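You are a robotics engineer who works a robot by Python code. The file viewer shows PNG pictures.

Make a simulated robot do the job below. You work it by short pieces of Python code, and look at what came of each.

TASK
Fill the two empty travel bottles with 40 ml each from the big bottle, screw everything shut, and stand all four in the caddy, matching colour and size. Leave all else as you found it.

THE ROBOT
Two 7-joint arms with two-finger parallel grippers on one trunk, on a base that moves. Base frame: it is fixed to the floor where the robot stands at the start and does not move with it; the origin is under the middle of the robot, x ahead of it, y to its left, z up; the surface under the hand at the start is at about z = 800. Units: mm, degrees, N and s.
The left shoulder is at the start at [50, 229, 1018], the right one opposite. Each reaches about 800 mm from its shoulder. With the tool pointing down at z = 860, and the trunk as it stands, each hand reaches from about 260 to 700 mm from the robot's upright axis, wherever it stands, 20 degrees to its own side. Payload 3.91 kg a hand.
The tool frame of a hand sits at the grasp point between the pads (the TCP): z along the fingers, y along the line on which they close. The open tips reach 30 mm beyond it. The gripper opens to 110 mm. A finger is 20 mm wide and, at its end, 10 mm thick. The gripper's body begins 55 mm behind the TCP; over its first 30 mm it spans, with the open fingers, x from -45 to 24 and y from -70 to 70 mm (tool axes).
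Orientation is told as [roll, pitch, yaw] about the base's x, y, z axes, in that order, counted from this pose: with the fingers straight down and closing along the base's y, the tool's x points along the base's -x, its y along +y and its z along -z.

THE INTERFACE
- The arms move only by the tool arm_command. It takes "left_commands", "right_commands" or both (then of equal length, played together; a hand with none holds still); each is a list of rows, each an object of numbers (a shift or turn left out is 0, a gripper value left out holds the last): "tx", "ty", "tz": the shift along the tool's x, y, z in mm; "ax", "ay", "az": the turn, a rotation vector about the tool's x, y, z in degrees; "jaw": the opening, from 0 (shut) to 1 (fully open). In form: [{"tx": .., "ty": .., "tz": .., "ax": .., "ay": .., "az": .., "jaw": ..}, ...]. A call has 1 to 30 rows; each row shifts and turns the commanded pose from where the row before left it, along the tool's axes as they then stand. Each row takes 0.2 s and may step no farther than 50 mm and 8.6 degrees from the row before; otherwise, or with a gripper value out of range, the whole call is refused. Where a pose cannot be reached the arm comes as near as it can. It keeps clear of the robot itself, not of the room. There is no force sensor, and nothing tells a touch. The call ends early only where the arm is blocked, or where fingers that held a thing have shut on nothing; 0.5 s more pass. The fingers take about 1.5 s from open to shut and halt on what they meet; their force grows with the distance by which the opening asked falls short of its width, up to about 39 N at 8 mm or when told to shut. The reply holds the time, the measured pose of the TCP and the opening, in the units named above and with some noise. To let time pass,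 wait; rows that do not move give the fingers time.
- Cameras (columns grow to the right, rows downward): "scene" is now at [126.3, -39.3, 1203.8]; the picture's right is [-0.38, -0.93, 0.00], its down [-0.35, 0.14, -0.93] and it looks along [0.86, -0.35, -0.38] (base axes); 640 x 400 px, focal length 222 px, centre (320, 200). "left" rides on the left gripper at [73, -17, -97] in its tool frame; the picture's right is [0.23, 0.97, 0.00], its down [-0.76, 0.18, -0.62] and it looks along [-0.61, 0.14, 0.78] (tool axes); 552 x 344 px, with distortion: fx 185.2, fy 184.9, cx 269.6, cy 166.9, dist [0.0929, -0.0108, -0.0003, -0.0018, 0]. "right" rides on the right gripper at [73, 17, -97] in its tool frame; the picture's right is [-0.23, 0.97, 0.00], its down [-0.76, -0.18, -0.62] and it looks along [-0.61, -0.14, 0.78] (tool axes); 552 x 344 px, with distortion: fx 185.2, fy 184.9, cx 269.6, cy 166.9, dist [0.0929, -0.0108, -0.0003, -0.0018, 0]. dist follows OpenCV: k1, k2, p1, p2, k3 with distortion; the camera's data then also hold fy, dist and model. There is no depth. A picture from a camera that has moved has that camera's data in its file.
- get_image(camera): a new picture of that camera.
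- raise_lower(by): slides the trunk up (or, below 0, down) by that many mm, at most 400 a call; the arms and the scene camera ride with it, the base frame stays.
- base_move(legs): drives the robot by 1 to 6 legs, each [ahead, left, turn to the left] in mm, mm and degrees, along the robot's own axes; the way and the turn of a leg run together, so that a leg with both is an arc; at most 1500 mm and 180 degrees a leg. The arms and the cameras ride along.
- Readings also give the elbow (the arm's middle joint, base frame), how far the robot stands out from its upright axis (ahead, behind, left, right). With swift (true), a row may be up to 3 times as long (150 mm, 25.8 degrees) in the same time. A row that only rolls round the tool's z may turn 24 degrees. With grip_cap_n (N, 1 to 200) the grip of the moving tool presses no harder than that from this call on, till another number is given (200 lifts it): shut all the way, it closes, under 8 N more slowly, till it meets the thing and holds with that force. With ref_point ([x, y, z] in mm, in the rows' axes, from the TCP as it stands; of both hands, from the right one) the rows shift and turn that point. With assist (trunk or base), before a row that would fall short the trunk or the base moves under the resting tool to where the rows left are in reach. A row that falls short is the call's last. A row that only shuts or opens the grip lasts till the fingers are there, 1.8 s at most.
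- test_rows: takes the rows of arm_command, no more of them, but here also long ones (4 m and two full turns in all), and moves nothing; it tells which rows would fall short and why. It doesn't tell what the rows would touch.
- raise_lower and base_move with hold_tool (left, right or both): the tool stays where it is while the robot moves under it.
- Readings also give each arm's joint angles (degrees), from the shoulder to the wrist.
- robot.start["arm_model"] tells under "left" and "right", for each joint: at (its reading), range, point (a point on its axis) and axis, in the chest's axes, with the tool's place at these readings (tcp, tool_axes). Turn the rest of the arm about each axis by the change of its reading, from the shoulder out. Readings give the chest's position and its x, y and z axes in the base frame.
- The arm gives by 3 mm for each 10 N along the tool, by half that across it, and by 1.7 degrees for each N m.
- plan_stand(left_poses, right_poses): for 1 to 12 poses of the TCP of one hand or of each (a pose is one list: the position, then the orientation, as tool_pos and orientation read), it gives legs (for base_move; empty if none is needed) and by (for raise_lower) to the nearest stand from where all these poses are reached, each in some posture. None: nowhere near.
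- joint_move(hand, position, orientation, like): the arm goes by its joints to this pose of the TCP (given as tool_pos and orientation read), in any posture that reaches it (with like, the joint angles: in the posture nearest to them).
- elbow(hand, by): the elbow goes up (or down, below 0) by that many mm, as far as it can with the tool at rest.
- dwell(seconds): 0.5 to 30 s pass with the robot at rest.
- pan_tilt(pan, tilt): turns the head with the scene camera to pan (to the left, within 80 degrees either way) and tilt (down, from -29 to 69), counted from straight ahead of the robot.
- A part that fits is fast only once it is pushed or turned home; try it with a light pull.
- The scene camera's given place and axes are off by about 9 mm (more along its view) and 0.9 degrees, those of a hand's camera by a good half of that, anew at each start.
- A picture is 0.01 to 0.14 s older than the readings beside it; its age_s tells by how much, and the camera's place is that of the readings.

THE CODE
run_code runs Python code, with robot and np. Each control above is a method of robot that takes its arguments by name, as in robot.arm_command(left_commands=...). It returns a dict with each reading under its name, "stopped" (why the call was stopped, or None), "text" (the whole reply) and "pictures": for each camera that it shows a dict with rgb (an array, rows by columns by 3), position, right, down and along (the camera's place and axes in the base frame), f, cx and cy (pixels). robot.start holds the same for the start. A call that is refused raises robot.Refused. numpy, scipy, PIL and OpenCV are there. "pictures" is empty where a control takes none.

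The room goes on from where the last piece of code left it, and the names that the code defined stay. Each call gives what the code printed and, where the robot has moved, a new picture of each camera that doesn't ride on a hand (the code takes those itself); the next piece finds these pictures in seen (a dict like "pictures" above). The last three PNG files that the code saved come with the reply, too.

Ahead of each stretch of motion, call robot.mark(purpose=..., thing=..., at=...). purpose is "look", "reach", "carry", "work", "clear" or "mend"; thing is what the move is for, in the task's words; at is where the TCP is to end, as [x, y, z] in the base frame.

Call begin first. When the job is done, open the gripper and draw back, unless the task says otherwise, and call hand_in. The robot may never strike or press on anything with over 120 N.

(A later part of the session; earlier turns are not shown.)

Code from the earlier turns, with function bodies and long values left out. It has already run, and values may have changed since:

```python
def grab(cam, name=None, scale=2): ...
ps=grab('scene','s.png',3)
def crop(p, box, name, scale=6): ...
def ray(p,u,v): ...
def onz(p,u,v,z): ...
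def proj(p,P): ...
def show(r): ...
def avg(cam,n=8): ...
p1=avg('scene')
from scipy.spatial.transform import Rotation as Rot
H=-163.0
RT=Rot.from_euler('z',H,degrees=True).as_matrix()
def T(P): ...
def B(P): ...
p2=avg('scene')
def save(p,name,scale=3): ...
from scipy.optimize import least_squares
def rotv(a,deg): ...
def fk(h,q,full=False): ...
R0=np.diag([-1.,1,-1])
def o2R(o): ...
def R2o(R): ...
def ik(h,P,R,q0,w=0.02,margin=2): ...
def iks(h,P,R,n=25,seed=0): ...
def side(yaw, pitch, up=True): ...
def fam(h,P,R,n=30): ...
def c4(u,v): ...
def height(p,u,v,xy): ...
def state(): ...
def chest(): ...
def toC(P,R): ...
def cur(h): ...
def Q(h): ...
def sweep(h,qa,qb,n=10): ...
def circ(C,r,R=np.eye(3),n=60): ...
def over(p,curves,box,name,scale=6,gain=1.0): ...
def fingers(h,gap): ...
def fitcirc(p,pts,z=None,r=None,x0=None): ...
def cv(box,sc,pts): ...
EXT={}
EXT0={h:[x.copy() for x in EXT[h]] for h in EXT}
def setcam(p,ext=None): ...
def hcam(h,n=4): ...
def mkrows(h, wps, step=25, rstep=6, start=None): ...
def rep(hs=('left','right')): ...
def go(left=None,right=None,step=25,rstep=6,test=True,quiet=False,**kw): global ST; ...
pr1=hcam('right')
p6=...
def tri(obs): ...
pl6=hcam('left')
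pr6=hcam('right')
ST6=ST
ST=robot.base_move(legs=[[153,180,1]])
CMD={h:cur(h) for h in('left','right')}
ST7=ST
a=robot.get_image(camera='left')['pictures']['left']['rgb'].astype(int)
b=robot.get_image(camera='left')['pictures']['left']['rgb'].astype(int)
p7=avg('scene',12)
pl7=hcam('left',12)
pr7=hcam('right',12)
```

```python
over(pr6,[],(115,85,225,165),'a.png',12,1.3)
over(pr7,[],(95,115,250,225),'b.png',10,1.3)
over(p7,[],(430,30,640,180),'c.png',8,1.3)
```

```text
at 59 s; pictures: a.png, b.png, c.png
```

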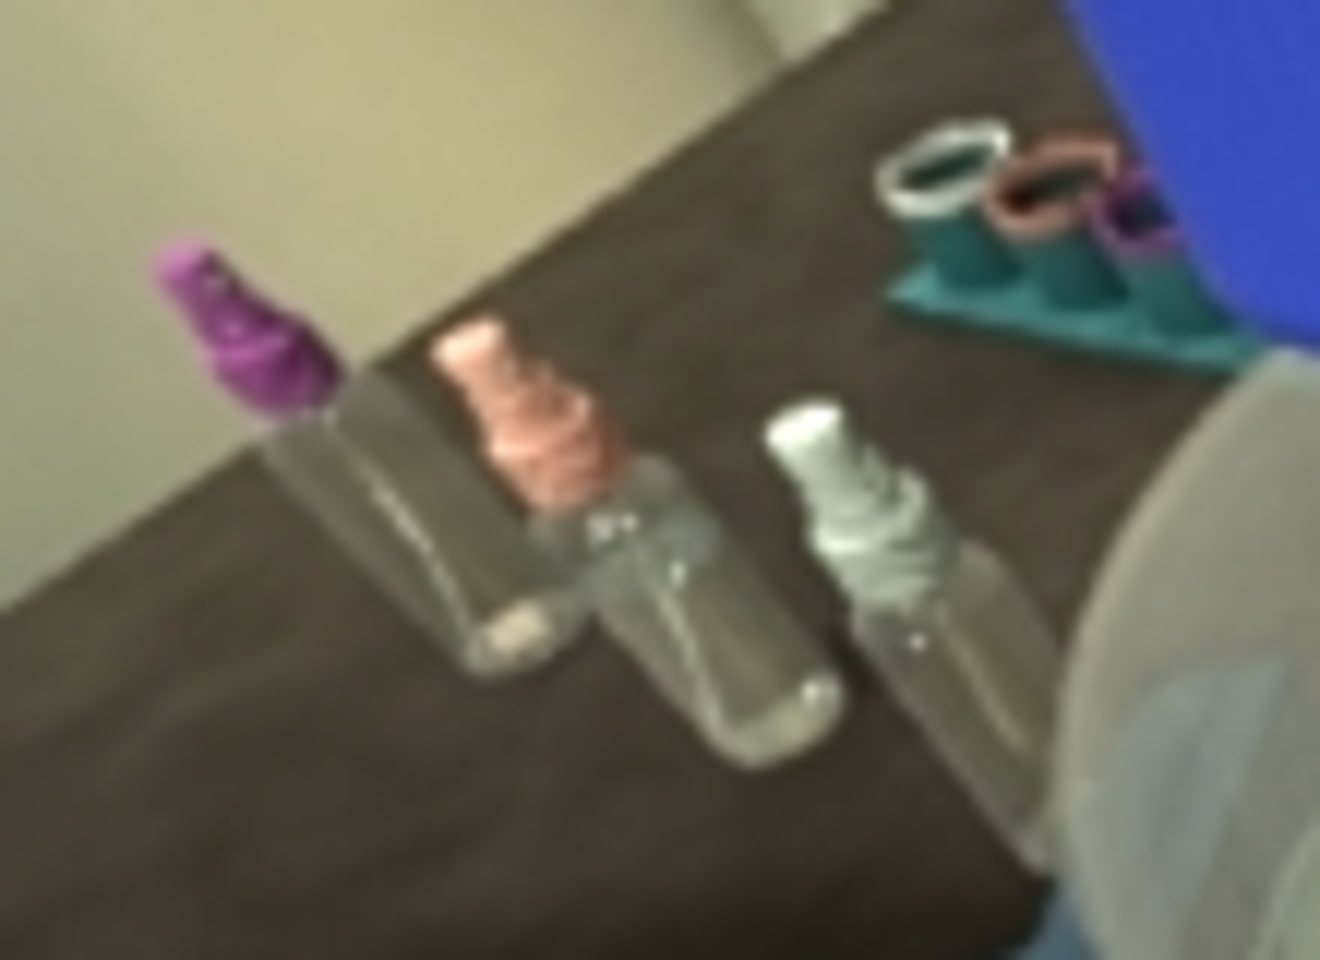

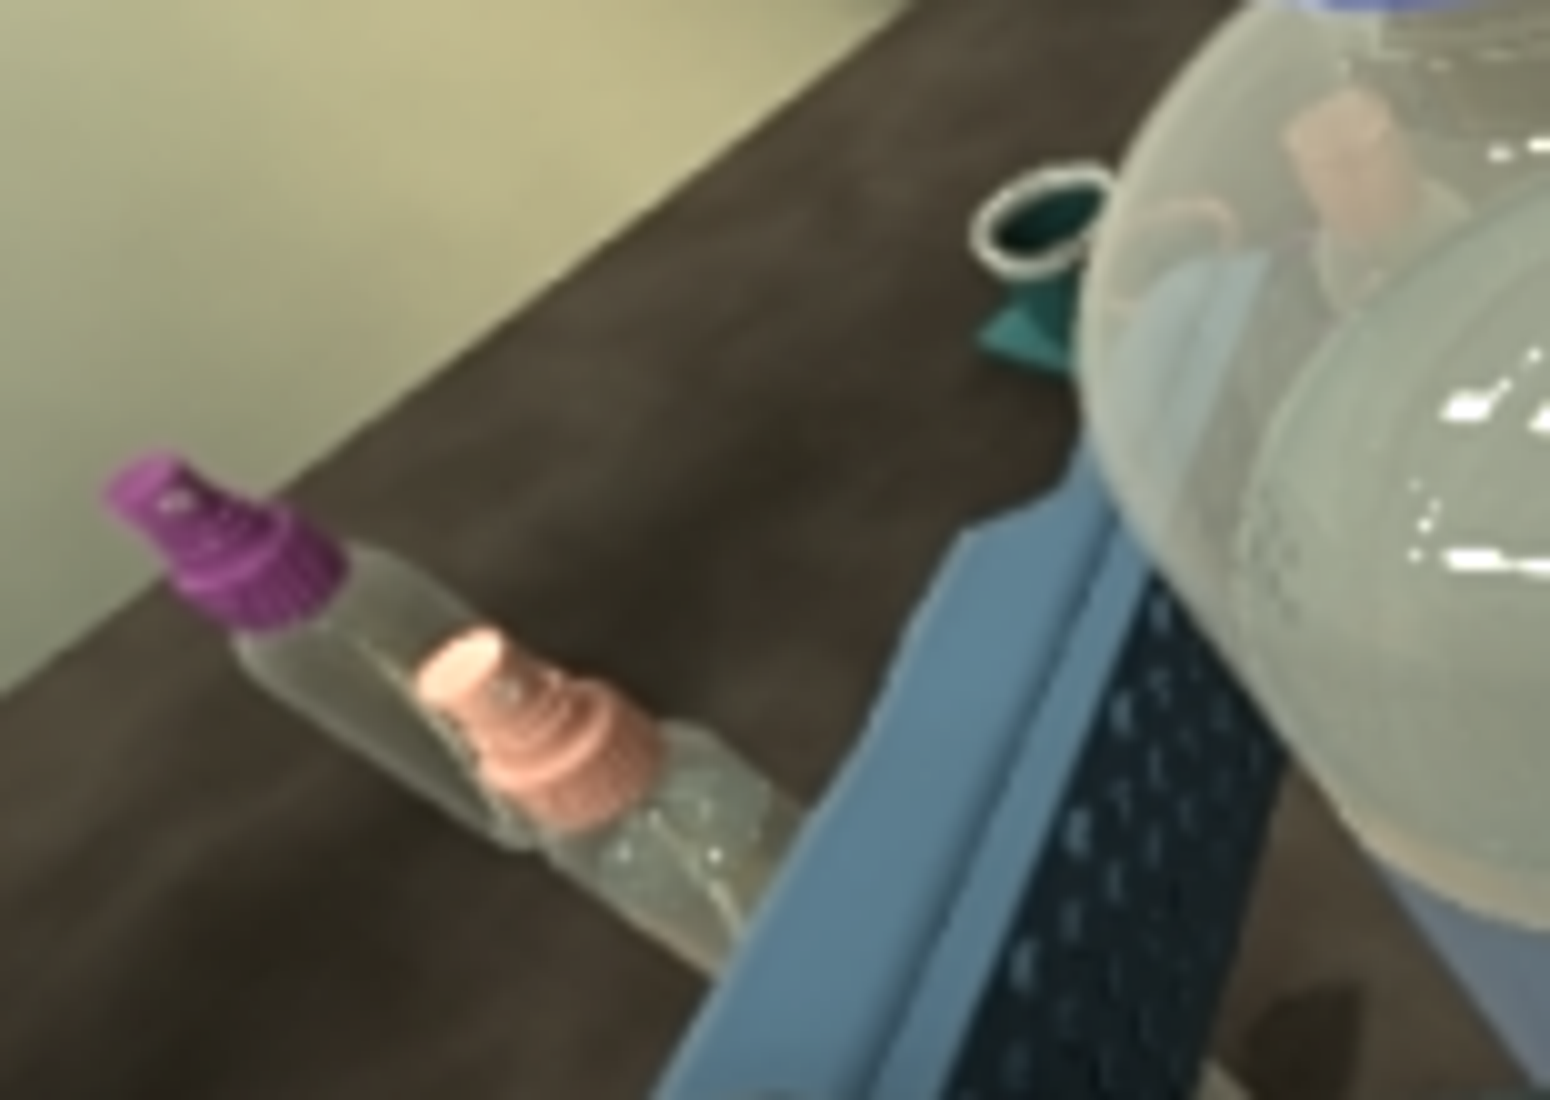

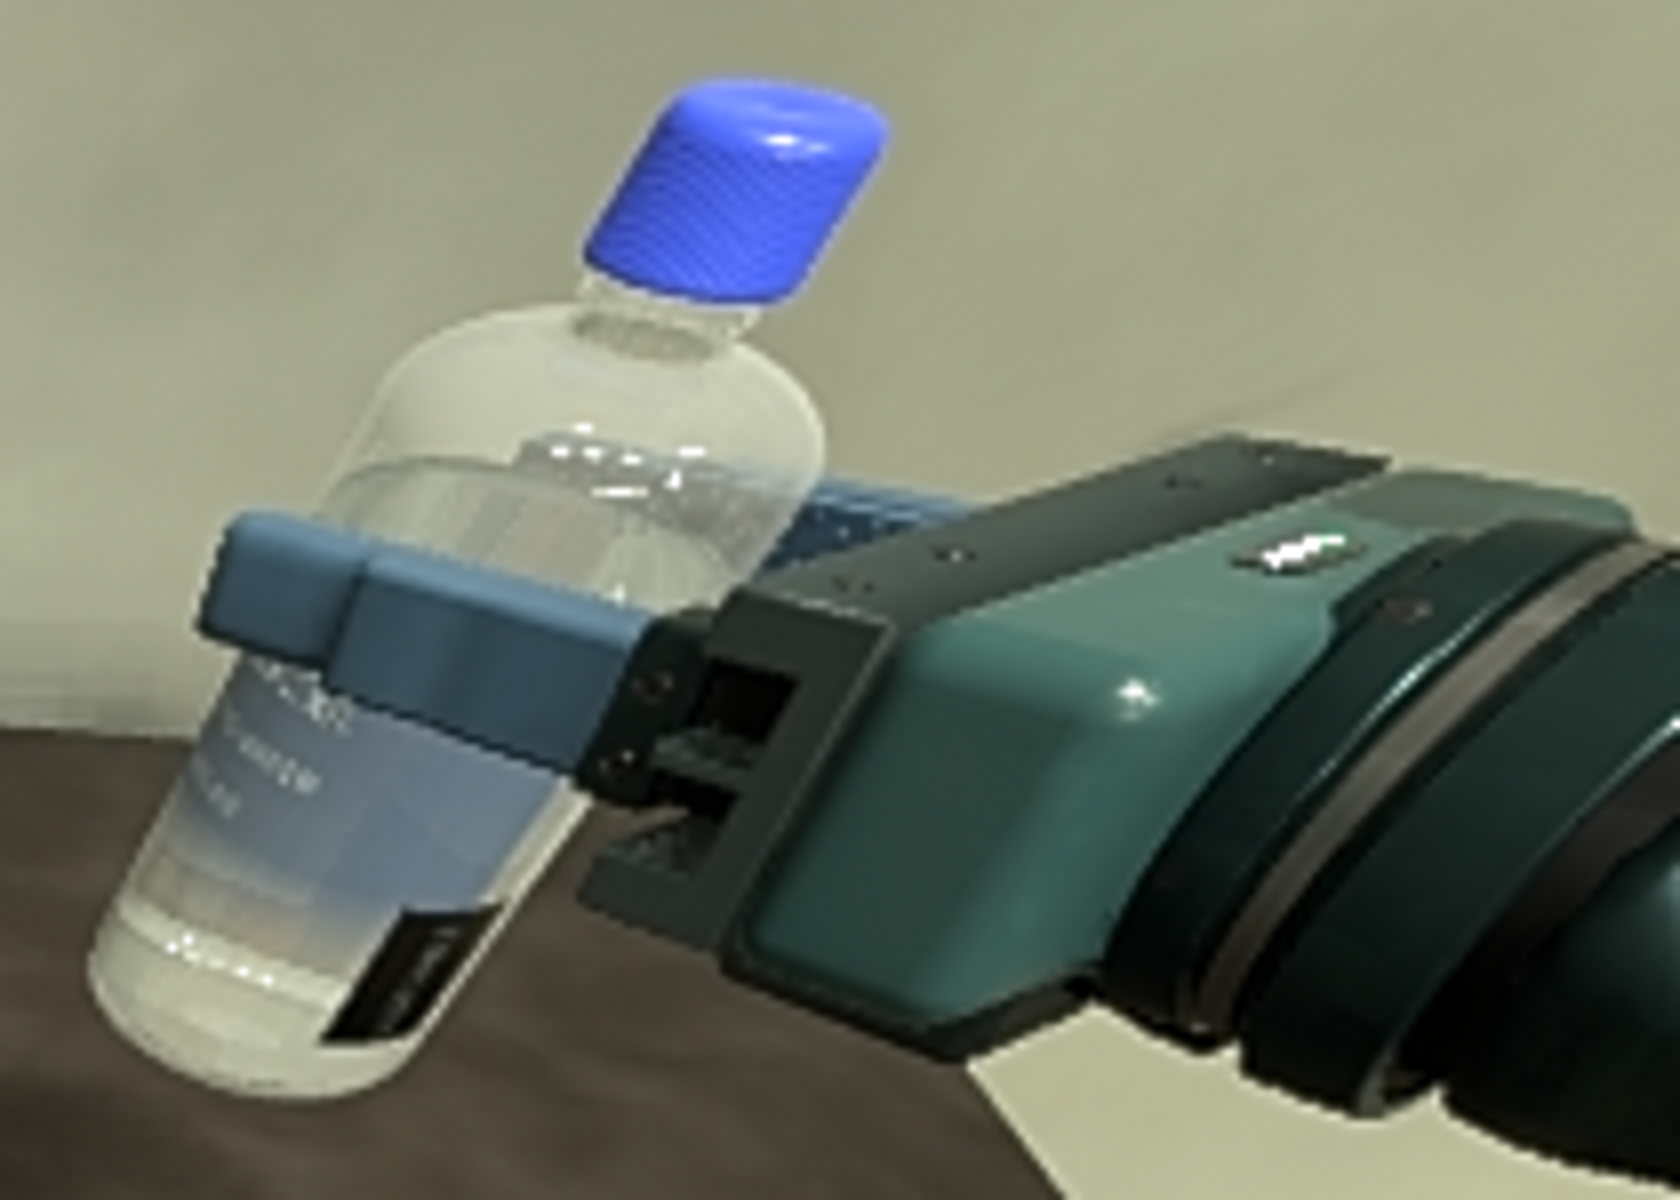

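```python
OBS=[]  # (pic, name, u, v)
def add(p,box,sc,d,sig=0.35):
    for n,(u,v) in d.items(): OBS.append((p,n,box[0]+u/sc,box[1]+v/sc,sig))
def prep_scene(p,st):
    p['hand']='scene'; p['st']=st
    if 'tool' not in p: p['tool']=(p['position'].copy(),np.c_[p['right'],p['down'],p['along']])
    return p
EXT['scene']=[np.zeros(3),np.eye(3)]; EXT0['scene']=[np.zeros(3),np.eye(3)]
prep_scene(p6,ST6); prep_scene(p7,ST7); prep_scene(ps,robot.start)
add(p6,(180,75),12,dict(Tpu=(173,405),Tpe=(702,463),Twh=(1246,503),Tcap=(1165,147),Rwh=(679,362),Rpe=(848,373),Rpu=(1017,386),Bwh=(1307,956),Bpu=(381,868),Cfl=(580,510)))
add(p7,(230,110),10,dict(Tpu=(136,463),Tpe=(707,536),Twh=(1308,603),Tcap=(1050,104),Rwh=(507,280),Rpe=(675,296),Rpu=(849,311),Bwh=(1238,982),Bpu=(264,856),Cfl=(398,421),Cfr=(1119,497)))
add(pl7,(240,25),10,dict(Tpu=(1549,597),Tpe=(869,440),Twh=(160,262),Tcap=(334,1292),Rwh=(885,1250),Rpe=(709,1218),Rpu=(530,1179),Bpu=(1272,437),Cfl=(1001,1117),Cfr=(256,968)))
add(pl6,(300,120),10,dict(Tpu=(1302,558),Tpe=(798,465),Twh=(303,380),Tcap=(268,906),Rpu=(376,757),Bwh=(204,133),Bpu=(1008,277),Cfr=(152,592)))
add(pr6,(115,85),12,dict(Tpu=(183,263),Tpe=(467,339),Twh=(805,423),Rwh=(944,166),Rpe=(1052,184),Cfl=(886,293),Bpu=(524,629)))
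add(pr7,(95,115),10,dict(Tpu=(139,481),Tpe=(459,666),Rwh=(1046,220),Cfl=(978,337),Tcap=(1335,122)))
# big cap top centre, fixed in the right tool frame
add(p7,(430,30),8,{'right:bigtop':(779,104),'right:s-2':(850,583),'right:s-1':(952,553),'right:s1':(1185,482),'right:s2':(1265,458)})
add(pr7,(0,0),3,{'right:bigtop':(680,130),'right:s-2':(273,823),'right:s-1':(481,791),'right:s1':(1027,720),'right:s2':(1318,696),'right:f-+':(666,421)},0.5)
add(pr1,(0,0),3,{'right:f-+':(578,439),'right:f--':(612,496),'right:f++':(1041,342),'right:f+-':(1039,415)},0.5)
add(pl7,(0,0),3,{'left:s-2':(244,701),'left:s-1':(569,728),'left:s1':(1165,810),'left:s2':(1391,847),'left:f-+':(574,328),'left:f--':(578,404),'left:f++':(1054,435),'left:f+-':(1016,496)},0.5)
add(ps,(0,0),3,{'left:s2':(276,406),'left:s1':(356,403),'left:s-1':(534,399),'left:s-2':(598,397)},0.5)
PTS={}
def BA(verbose=True):
    global G
    cams=['left','right','scene']
    names=sorted({o[1] for o in OBS if not(':s' in o[1] or ':f' in o[1])})
    pics=[]; [pics.append(o[0]) for o in OBS if not any(o[0] is q for q in pics)]
    for n in names:
        if n not in PTS:
            ob=[(o[0],o[2],o[3]) for o in OBS if o[1]==n]; X=tri(ob)[0]
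            if ':' in n:
                h=n.split(':')[0]; st=ob[0][0]['st']; X=o2R(st[h+'_orientation']).T@(X-st[h+'_tool_pos'])
            PTS[n]=X
    g0=np.array([24,25,46,-72,0,30,10,-10.]); gs=np.array([3,10,10,10,3,1.5,1,1.])
    x0=np.r_[np.zeros(18),g0,np.concatenate([PTS[n] for n in names]),np.zeros(6*len(pics))]
    k=26+3*len(names)
    by=[[o for o in OBS if o[0] is p] for p in pics]
    def ext(x): return {c_:[EXT0[c_][0]+EXT0[c_][1]@x[6*i:6*i+3],EXT0[c_][1]@Rot.from_rotvec(x[6*i+3:6*i+6],degrees=True).as_matrix()] for i,c_ in enumerate(cams)}
    tp=[{h:(np.array(p['st'][h+'_tool_pos']),o2R(p['st'][h+'_orientation'])) for h in('left','right')} for p in pics]
    def f(x,det=False):
        E=ext(x); g=x[18:26]; res=[]; info=[]
        for j,p in enumerate(pics):
            d=x[k+6*j:k+6*j+6]; e=E[p['hand']]
            setcam(p,[e[0]+d[:3],e[1]@Rot.from_rotvec(d[3:],degrees=True).as_matrix()])
            X=[]
            for _,n,u,v,sg in by[j]:
                if ':' in n:
                    h,m=n.split(':')
                    if m[0]=='s': i=int(m[1:]); L=[g[0],np.sign(i)*g[abs(i)],g[3]]
                    elif m[0]=='f': L=[g[6] if m[2]=='+' else g[7],(1 if m[1]=='+' else -1)*(p['st'][h+'_finger_gap']/2+g[4]),g[5]]
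                    else: i=names.index(n); L=x[26+3*i:29+3*i]
                    X.append(tp[j][h][0]+tp[j][h][1]@L)
                else: i=names.index(n); X.append(x[26+3*i:29+3*i])
            r_=proj(p,np.array(X))-np.array([o[2:4] for o in by[j]])
            info+=[(p['hand'],j,o[1],rr) for o,rr in zip(by[j],r_)]
            res.append((r_/np.array([o[4] for o in by[j]])[:,None]).ravel())
            res.append(d/np.array([1.3]*3+[0.08]*3 if p['hand']=='scene' else [0.3]*3+[0.08]*3))
        res.append(x[:18]/np.array([2.5,2.5,4.5,.35,.35,.35]*2+[4,4,8,.55,.55,.55])); res.append((g-g0)/gs)
        for a,b in (('Twh','Bwh'),('Tpu','Bpu')):
            i,j=names.index(a),names.index(b); res.append((x[26+3*i:28+3*i]-x[26+3*j:28+3*j])/0.3)
        return info if det else np.concatenate(res)
    s=least_squares(f,x0,loss='soft_l1',f_scale=2); x=s.x
    info=f(x,True); EXT.update(ext(x)); G=x[18:26]
    for i,n in enumerate(names): PTS[n]=x[26+3*i:29+3*i].copy()
    sd=np.sqrt(np.diag(np.linalg.pinv(s.jac.T@s.jac)))
    if verbose:
        with np.printoptions(precision=2):
            print('ext',x[:18].reshape(3,6),'sd',sd[:18].reshape(3,6),'G',G,sep='\n')
        for i,n in enumerate(names): print(n,PTS[n] if ':' in n else T(PTS[n]),sd[26+3*i:29+3*i])
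        print('rms',np.sqrt(np.mean([i[3]**2 for i in info])),[i for i in info if np.abs(i[3]).max()>0.8])
BA()
```

```text
ext
[[-0.61 -2.22 10.64 -0.07 -0.59 -0.43]
 [ 0.72 -2.99  6.39  0.03  0.09 -0.12]
 [ 2.33  6.86 20.53  0.23 -0.35 -0.22]]
sd
[[0.43 0.64 1.53 0.13 0.11 0.1 ]
 [0.37 0.64 1.52 0.13 0.12 0.1 ]
 [1.33 1.21 1.91 0.16 0.13 0.14]]
G
[ 23.59  25.4   46.28 -63.94   1.32  30.52   9.98  -9.05]
Bpu [1215.3  497.9  759.6] [1.  1.2 2. ]
Bwh [1217.5  278.1  759.2] [1.  0.7 1.8]
Cfl [1368.7  517.1  761.6] [1.3 1.9 2.3]
Cfr [1369.1  321.4  763. ] [1.7 1.2 2.5]
Rpe [1395.4  444.1  792.3] [1.5 1.6 2.1]
Rpu [1394.2  396.9  793.3] [1.7 1.5 2.3]
Rwh [1394.2  490.1  792.5] [1.3 1.7 2.1]
Tcap [1396.1  347.4  856.5] [1.2 1.1 1.7]
Tpe [1215.9  387.5  868.9] [0.9 0.8 1.4]
Tpu [1215.3  497.8  871.3] [0.9 1.2 1.6]
Twh [1217.5  278.1  868.4] [0.9 0.7 1.4]
right:bigtop [66.3  0.  -5.9] [1.  0.2 1.2]
rms 0.19291694571117926 []
at 59 s; pictures: none, as the robot has not moved
```

```python
Rtb=side(0,10).T    # bottle axes (fwd,left,up) in the tool frame
def bigframe(tool=None):
    P,R=tool or cur('right'); M=R@Rtb; return P+M@BO,M
BO=np.array([5.7,0,0])
def bigcurves(prof,tool=None):
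    O,M=bigframe(tool); return [circ(O+M[:,2]*z,r_,M) for z,r_ in prof]
prof=[(66.3,12.5),(64,14.5),(42,14.5),(1,32),(-95,32.5),(-100,28),(20,32.5)]
over(p7,bigcurves(prof),(430,30,560,180),'a.png',9,1.3)
over(pr7,bigcurves(prof),(170,15,350,230),'b.png',6,1.3)
over(pl7,bigcurves(prof),(0,0,170,120),'c.png',8,1.3)
```

```text
at 59 s; pictures: a.png, b.png, c.png
```

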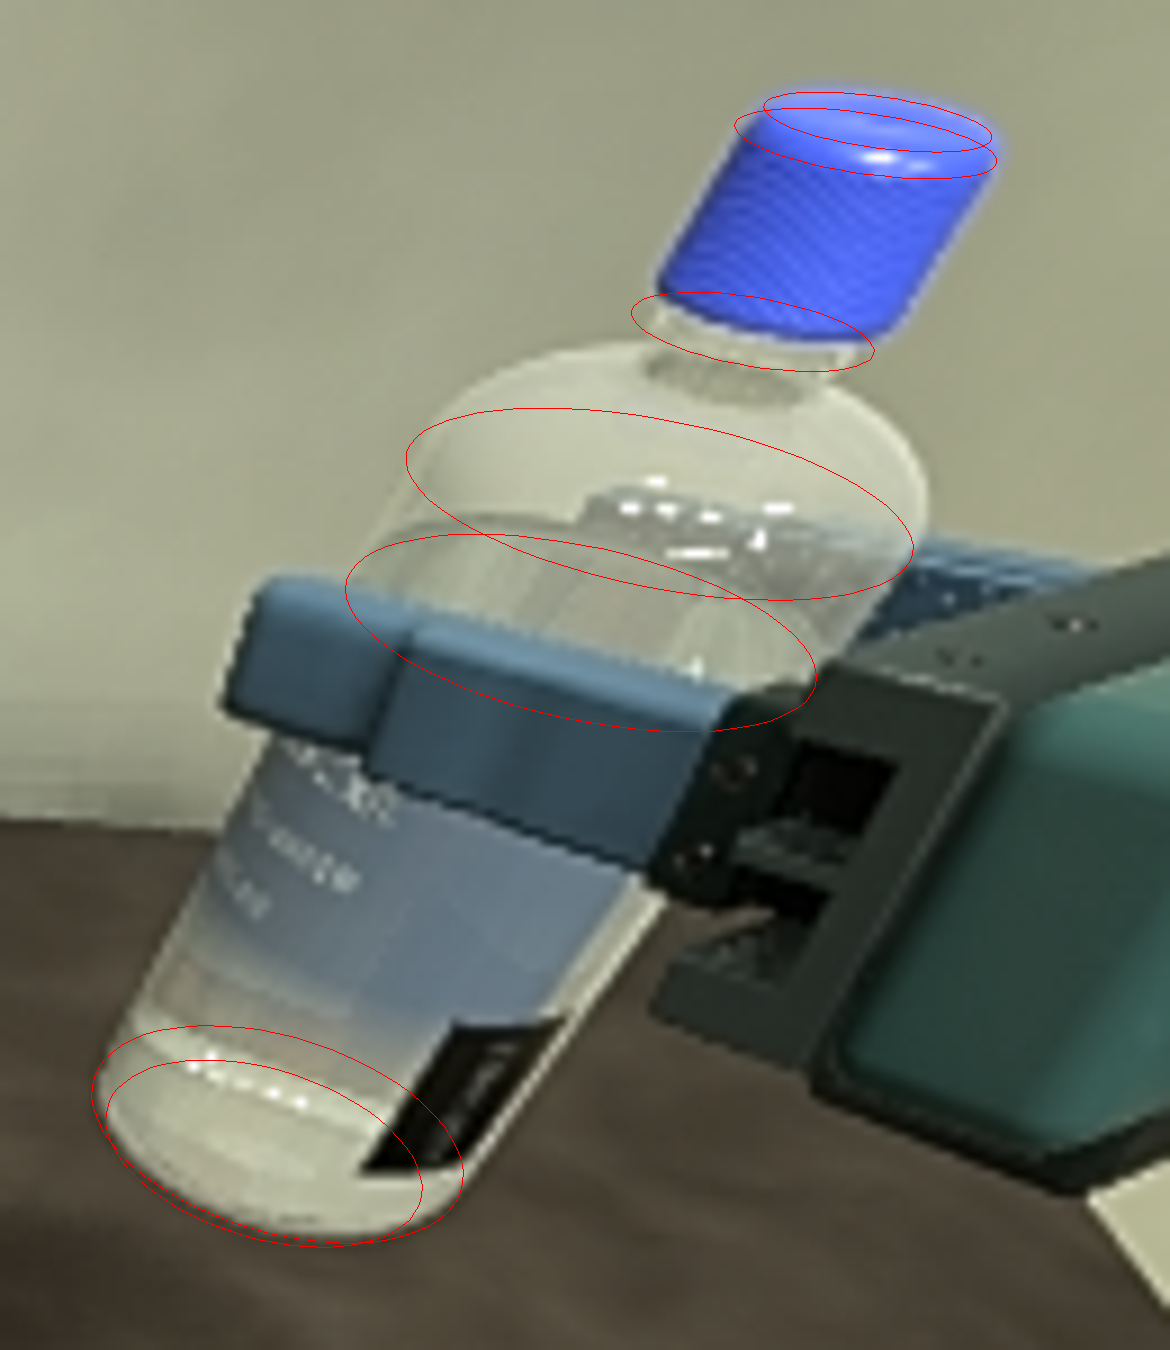

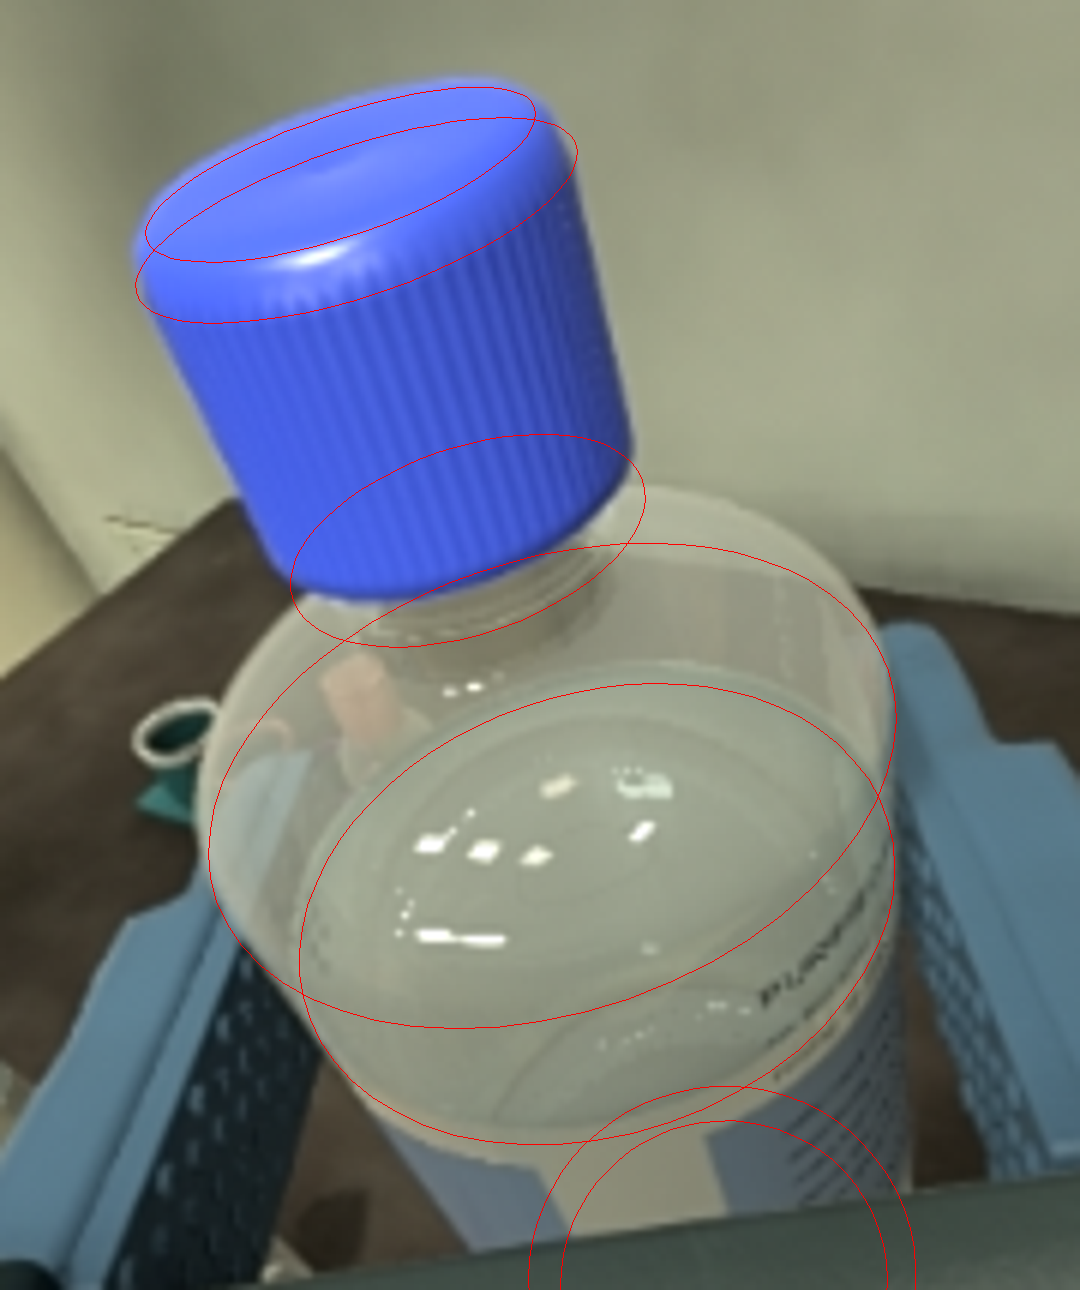

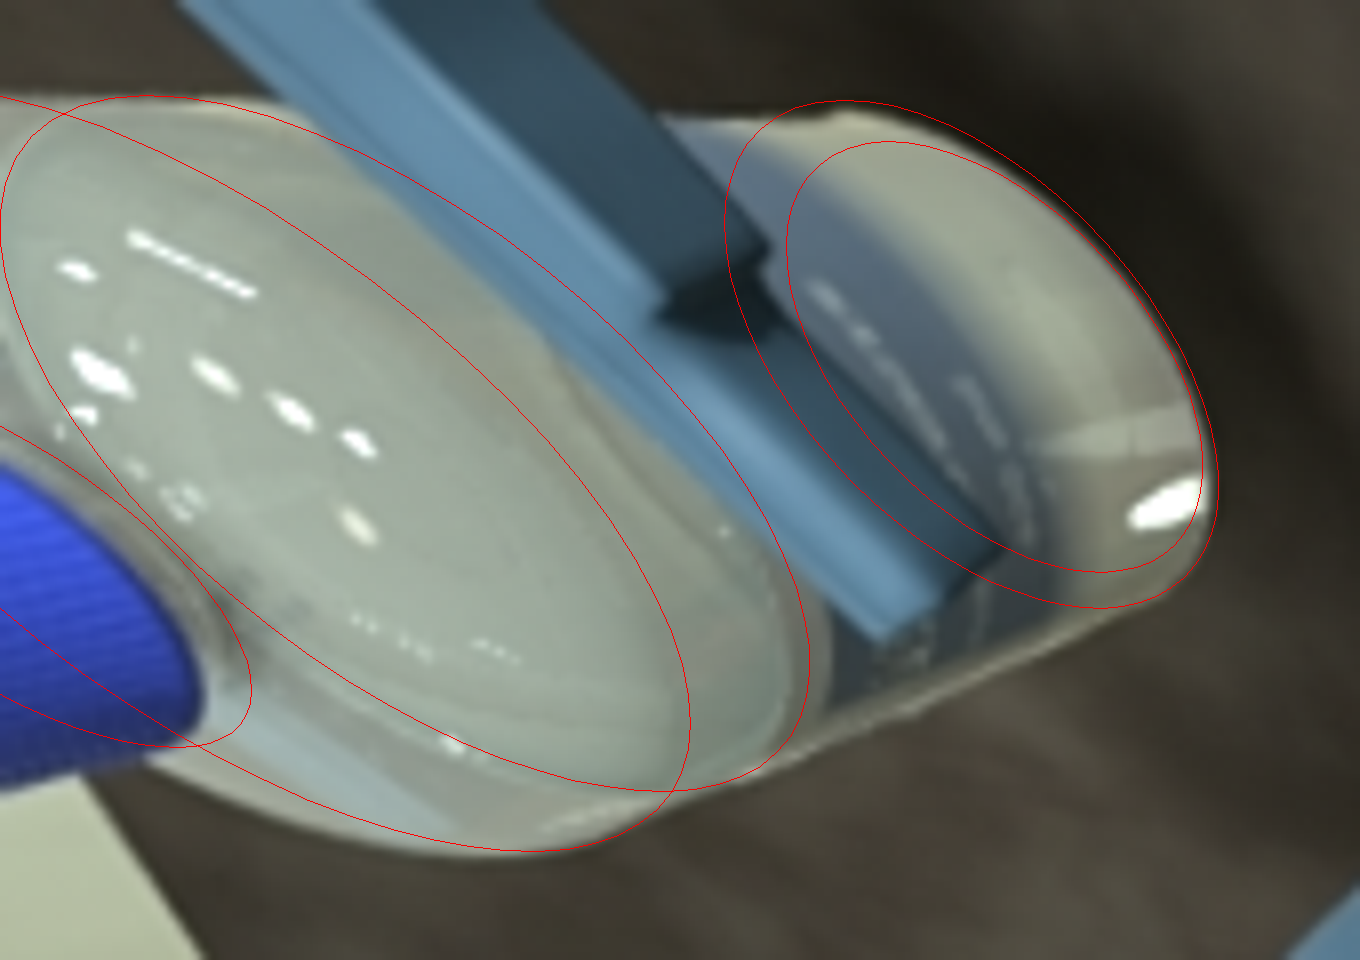

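```python
def down(yaw): return RT@rotv([0,0,1],yaw)@R0
def sideT(hd,p=10): return side(hd+H,p)
ZT=758.0
BIG=np.array([1252,118,ZT]); Rb=sideT(40)
def fwd(hd): return np.array([np.cos(np.radians(hd)),np.sin(np.radians(hd)),0])
Pb=B(BIG-5.7*fwd(40)+[0,0,99])
q,e=ik('left',*toC(B([1252,118,936]),down(0)),Q('left')); print(q,e)
def spin(Pa,Pb_,ya,yb,n,jaw=None):
    return [(B(np.array(Pa,float)+(np.array(Pb_,float)-Pa)*(i+1)/n),down(ya+(yb-ya)*(i+1)/n),jaw,1) for i in range(n)]
robot.mark(purpose='carry',thing='big bottle',at=Pb.tolist())
L0=T(CMD['left'][0])
go(right=[(Pb+[0,0,30],Rb,None,7),(Pb+[0,0,8],Rb,None,4)],left=spin(L0,[1243,270,1030],-0.3,-90,11))
pl8=hcam('left'); pr8=hcam('right'); p8=prep_scene(avg('scene',4),ST); setcam(p8)
save(pl8,'l.png',3); print(ST['chest position'])
```

```text
[103.2 -20.9 -87.3  44.4 100.1 -97.3  66.5] 0.010915448121206487
left T [1243.7  268.9 1029.5] err [ 0.7 -1.1 -0.5] [ 0.3  0.2 -0.1] gap 109.8 q [ 112.3    8.1  -83.7   74.5  109.4 -104.7  -19.8] elb [1129.   534.6 1139.4]
right T [1249.7  114.7  865.8] err [2.1 0.4 0.8] [ 0.1 -0.1 -0.3] gap 63.0 q [  17.2   64.7  -34.4  129.4   27.6  -17.  -145.3] elb [ 895.1 -223.9  886.6]
[-672.6, -503.0, 1018.6]
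at 61 s; pictures: scene, l.png
```

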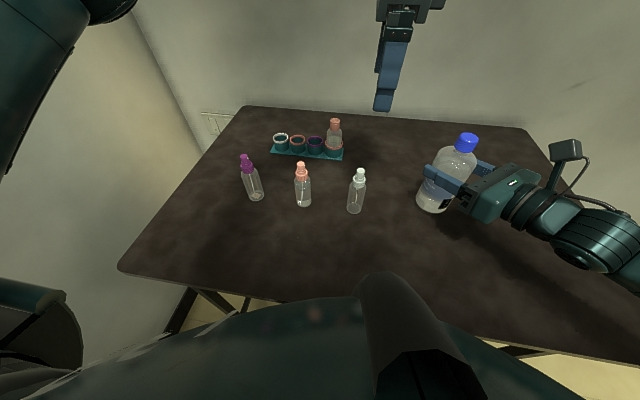

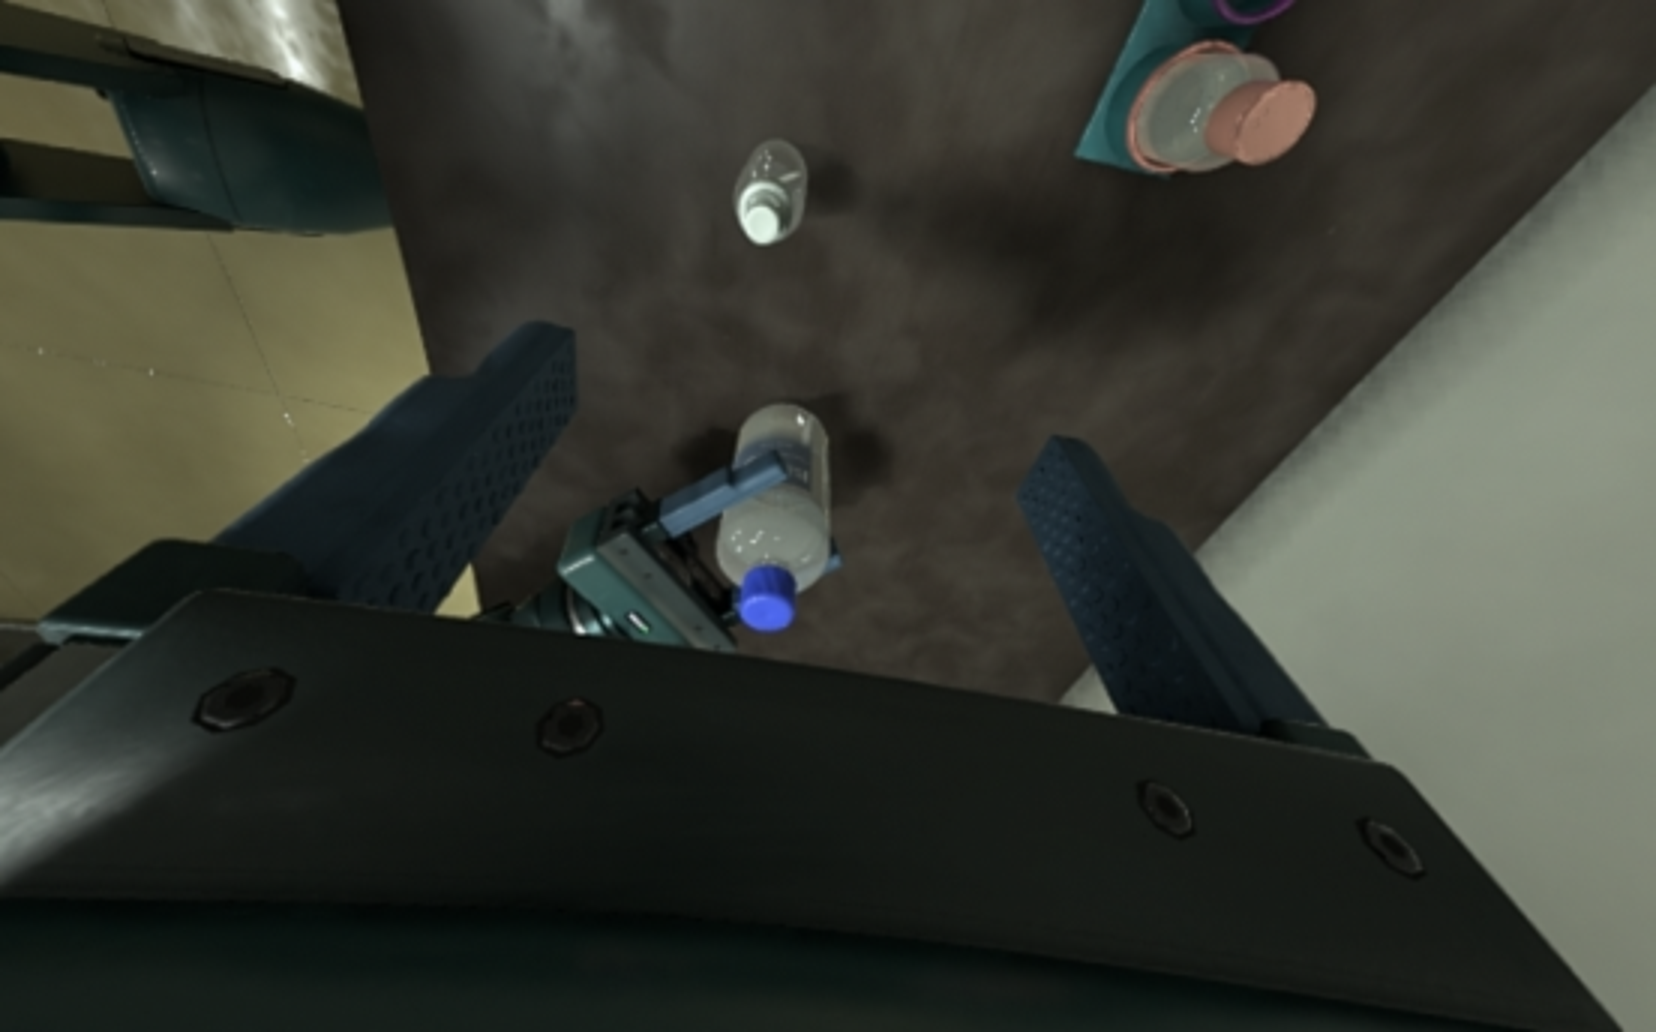

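```python
def cross(X,s=1.5): return [np.array([X+B([s,0,0]),X-B([s,0,0])]),np.array([X+B([0,s,0]),X-B([0,s,0])])]
def marks(st=None):
    L=[]
    for n,X in PTS.items():
        if ':' in n: continue
        L+=cross(X)
    return L
over(pl8,[],(235,0,445,90),'a.png',8,1.0)
over(pl8,[],(180,125,290,220),'b.png',10,1.2)
over(pr8,[],(40,20,300,190),'c.png',6,1.2)
```

```text
at 61 s; pictures: a.png, b.png, c.png
```

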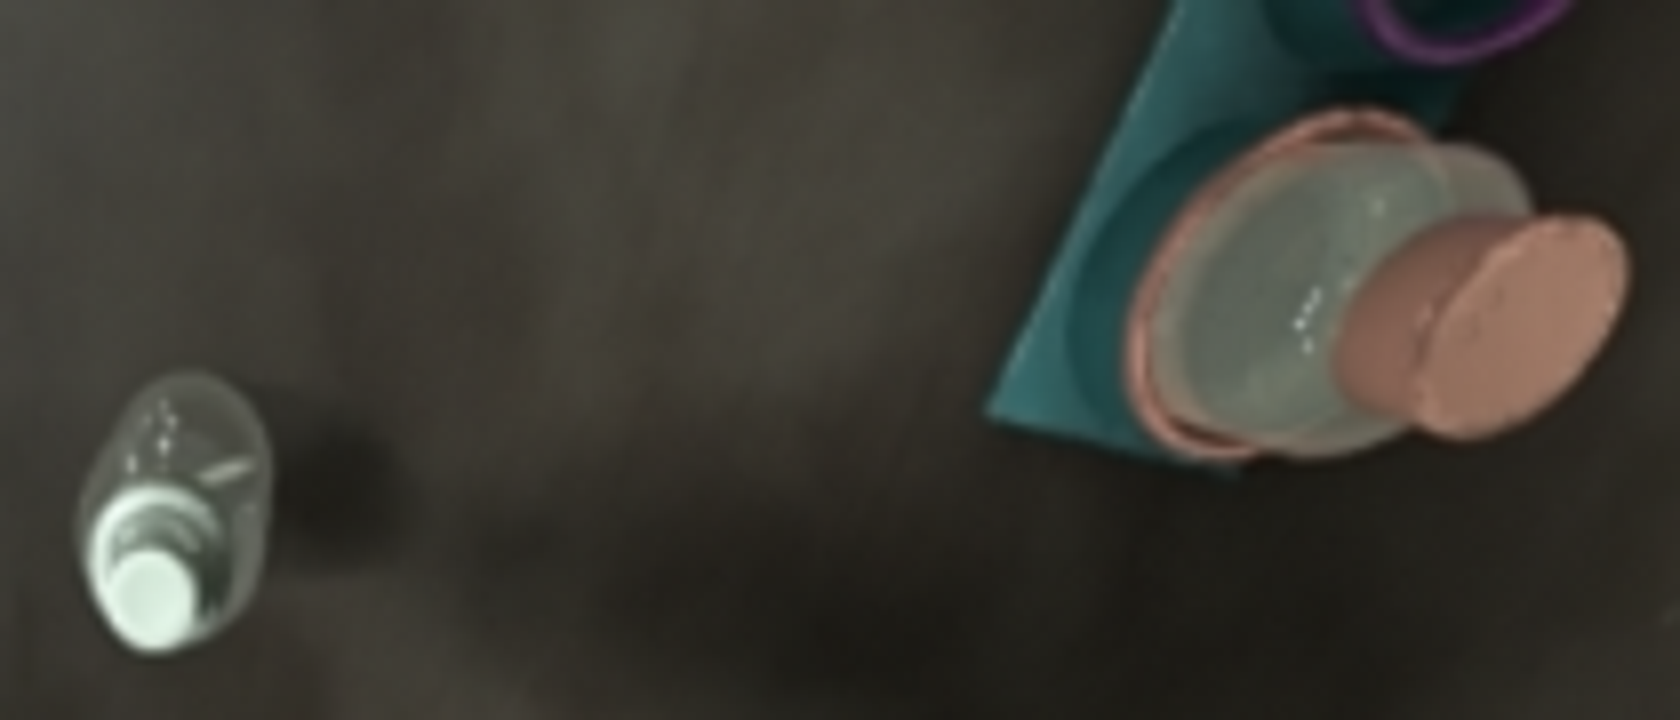

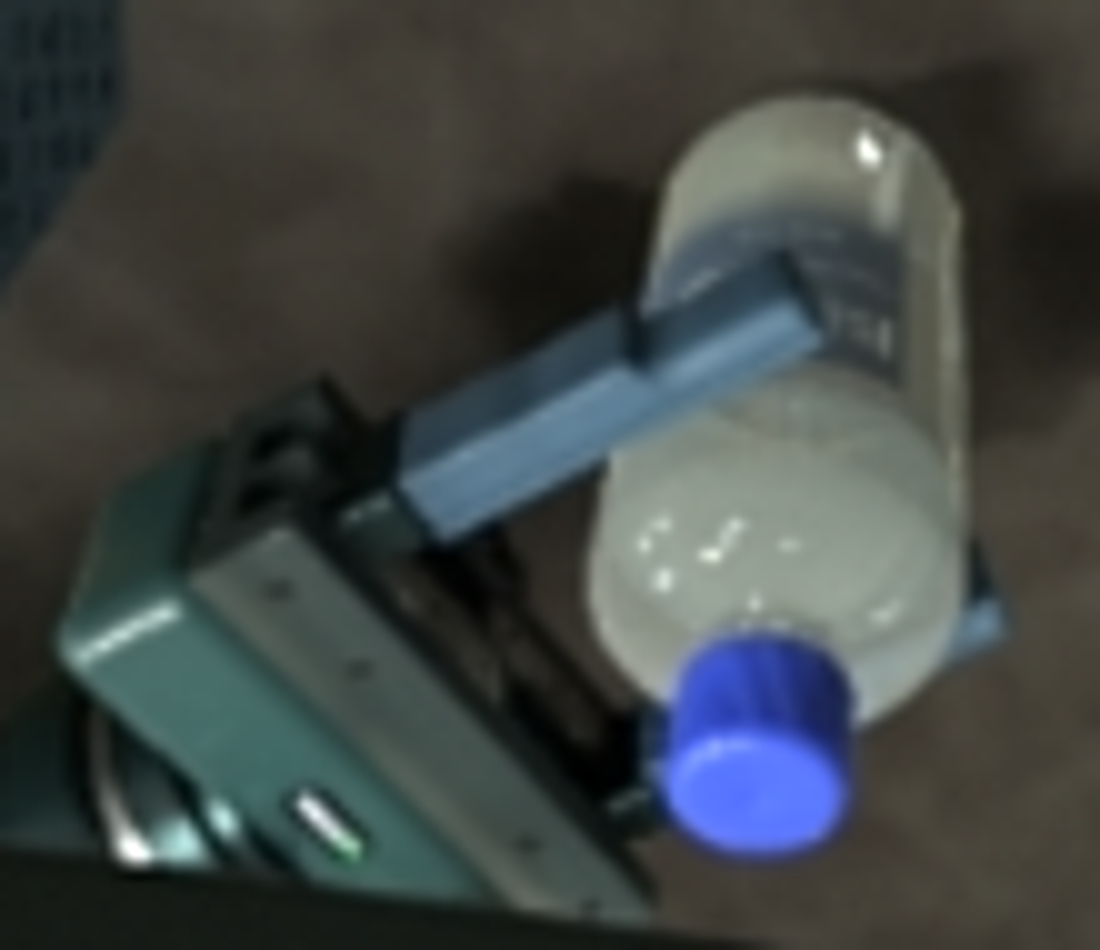

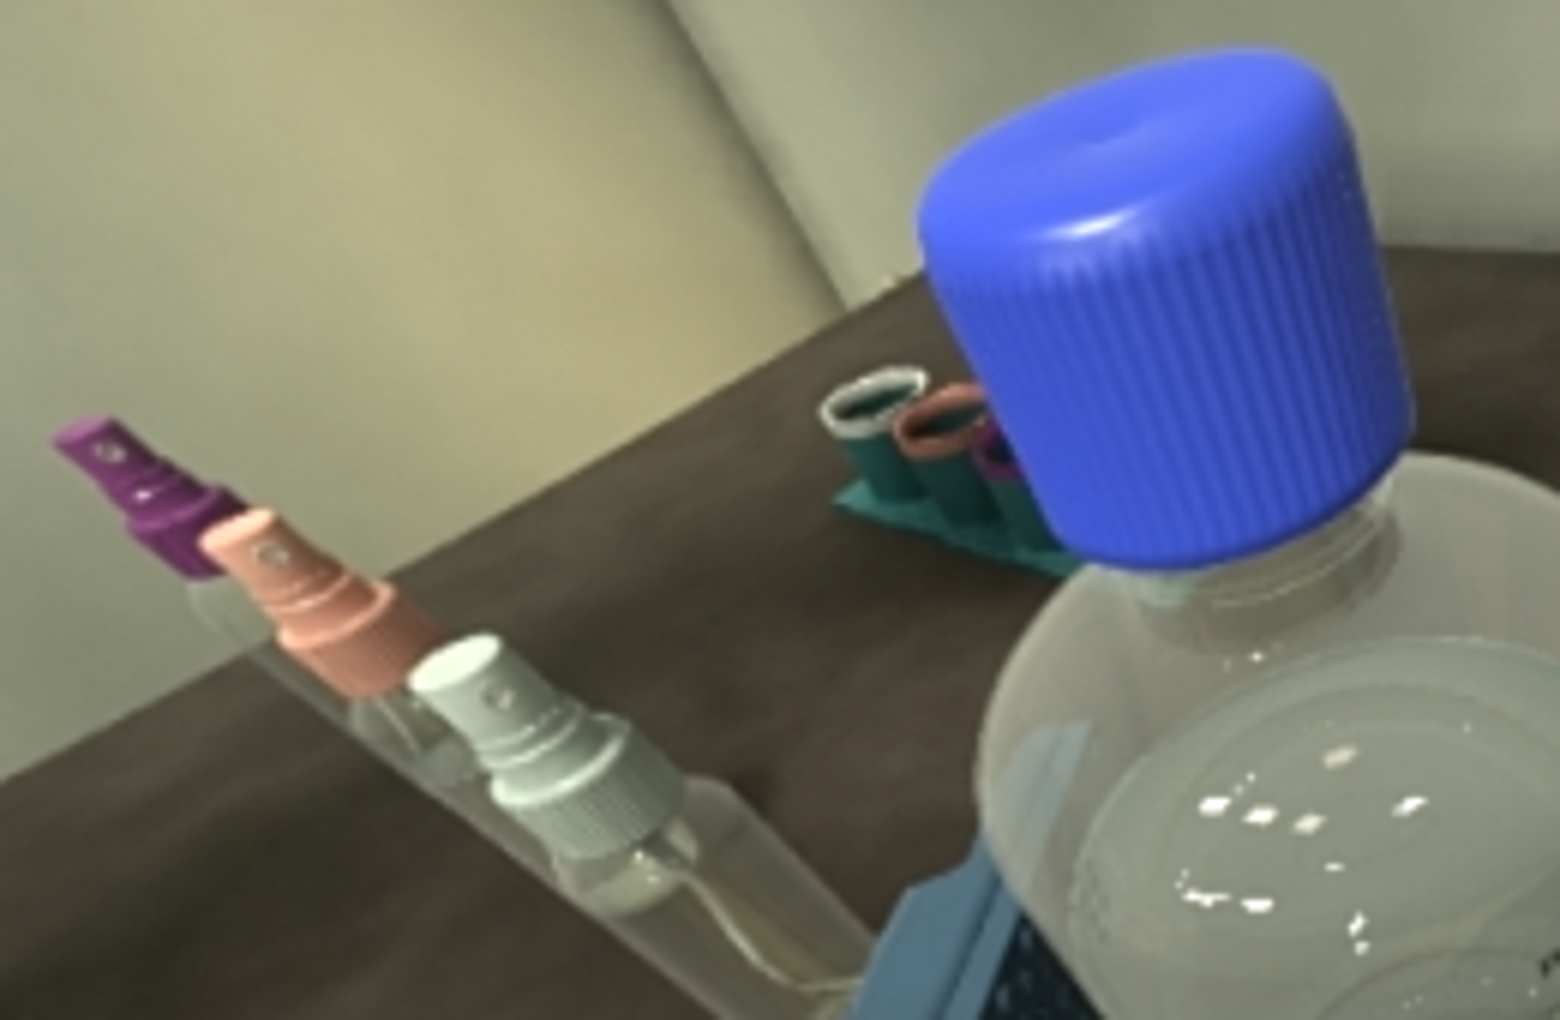

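```python
add(pl8,(235,0),8,dict(Twh=(152,601),Tcap=(1521,329),Cfr=(986,415)))
add(pl8,(180,125),10,{'right:bigtop':(755,797),'right:s-2':(278,591),'right:s-1':(358,668),'right:s1':(526,843),'right:s2':(590,908),'right:f-+':(823,340)})
add(pr8,(40,20),6,{'Tpu':(82,431),'Tpe':(238,528),'Twh':(456,663),'Rwh':(874,399),'Cfl':(831,500),'right:bigtop':(1122,138)})
BA()
Ltop=T(Pb)+5.7*fwd(40)
go(right=[(Pb+[0,0,2],Rb,None,3)],left=spin([1243,270,1030],[Ltop[0]+1,Ltop[1],985],-90,-225,17,50))
pl9=hcam('left'); over(pl9,[],(150,0,450,200),'a.png',5,1.2)
```

```text
ext
[[-0.54 -2.27 10.44 -0.08 -0.6  -0.43]
 [ 0.59 -2.83  6.07  0.05  0.11 -0.18]
 [ 2.33  6.92 20.41  0.27 -0.36 -0.2 ]]
sd
[[0.35 0.53 0.83 0.11 0.08 0.09]
 [0.31 0.51 0.84 0.11 0.1  0.1 ]
 [1.28 1.14 1.39 0.14 0.12 0.12]]
G
[ 23.83  25.31  46.11 -64.3    1.1   29.73  10.28  -8.71]
Bpu [1215.6  498.   759.7] [0.6 0.8 1.4]
Bwh [1217.6  278.1  759.4] [0.5 0.4 1.3]
Cfl [1369.4  517.4  761.6] [0.9 1.4 1.5]
Cfr [1369.1  321.3  763.6] [1.  0.6 1.9]
Rpe [1395.7  444.1  792.6] [1.2 1.3 1.6]
Rpu [1394.5  397.   793.6] [1.4 1.3 1.9]
Rwh [1394.8  490.2  792.9] [0.8 1.3 1.4]
Tcap [1396.6  347.5  856.7] [0.8 0.6 1.1]
Tpe [1216.4  387.7  868.7] [0.5 0.6 0.9]
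Tpu [1215.6  498.   871.5] [0.6 0.8 1.1]
Twh [1217.6  278.2  868.6] [0.5 0.4 0.7]
right:bigtop [66.4 -0.  -6.5] [0.6 0.2 0.7]
rms 0.19236923953427912 []
left T [1253.8  118.7  986.6] err [0.8 0.7 1.6] [ 0.1  0.1 -0.1] gap 50.1 q [ 107.2  -23.7  -81.3   37.1   98.4 -103.7 -161.9] elb [1101.9  367.2 1102.3]
right T [1248.8  114.2  860.1] err [ 1.1 -0.1  1.1] [ 0.   0.  -0.3] gap 63.0 q [  16.3   64.   -34.5  128.8   26.6  -16.4 -145.4] elb [ 897.3 -219.4  883.7]
at 65 s; pictures: scene, a.png
```

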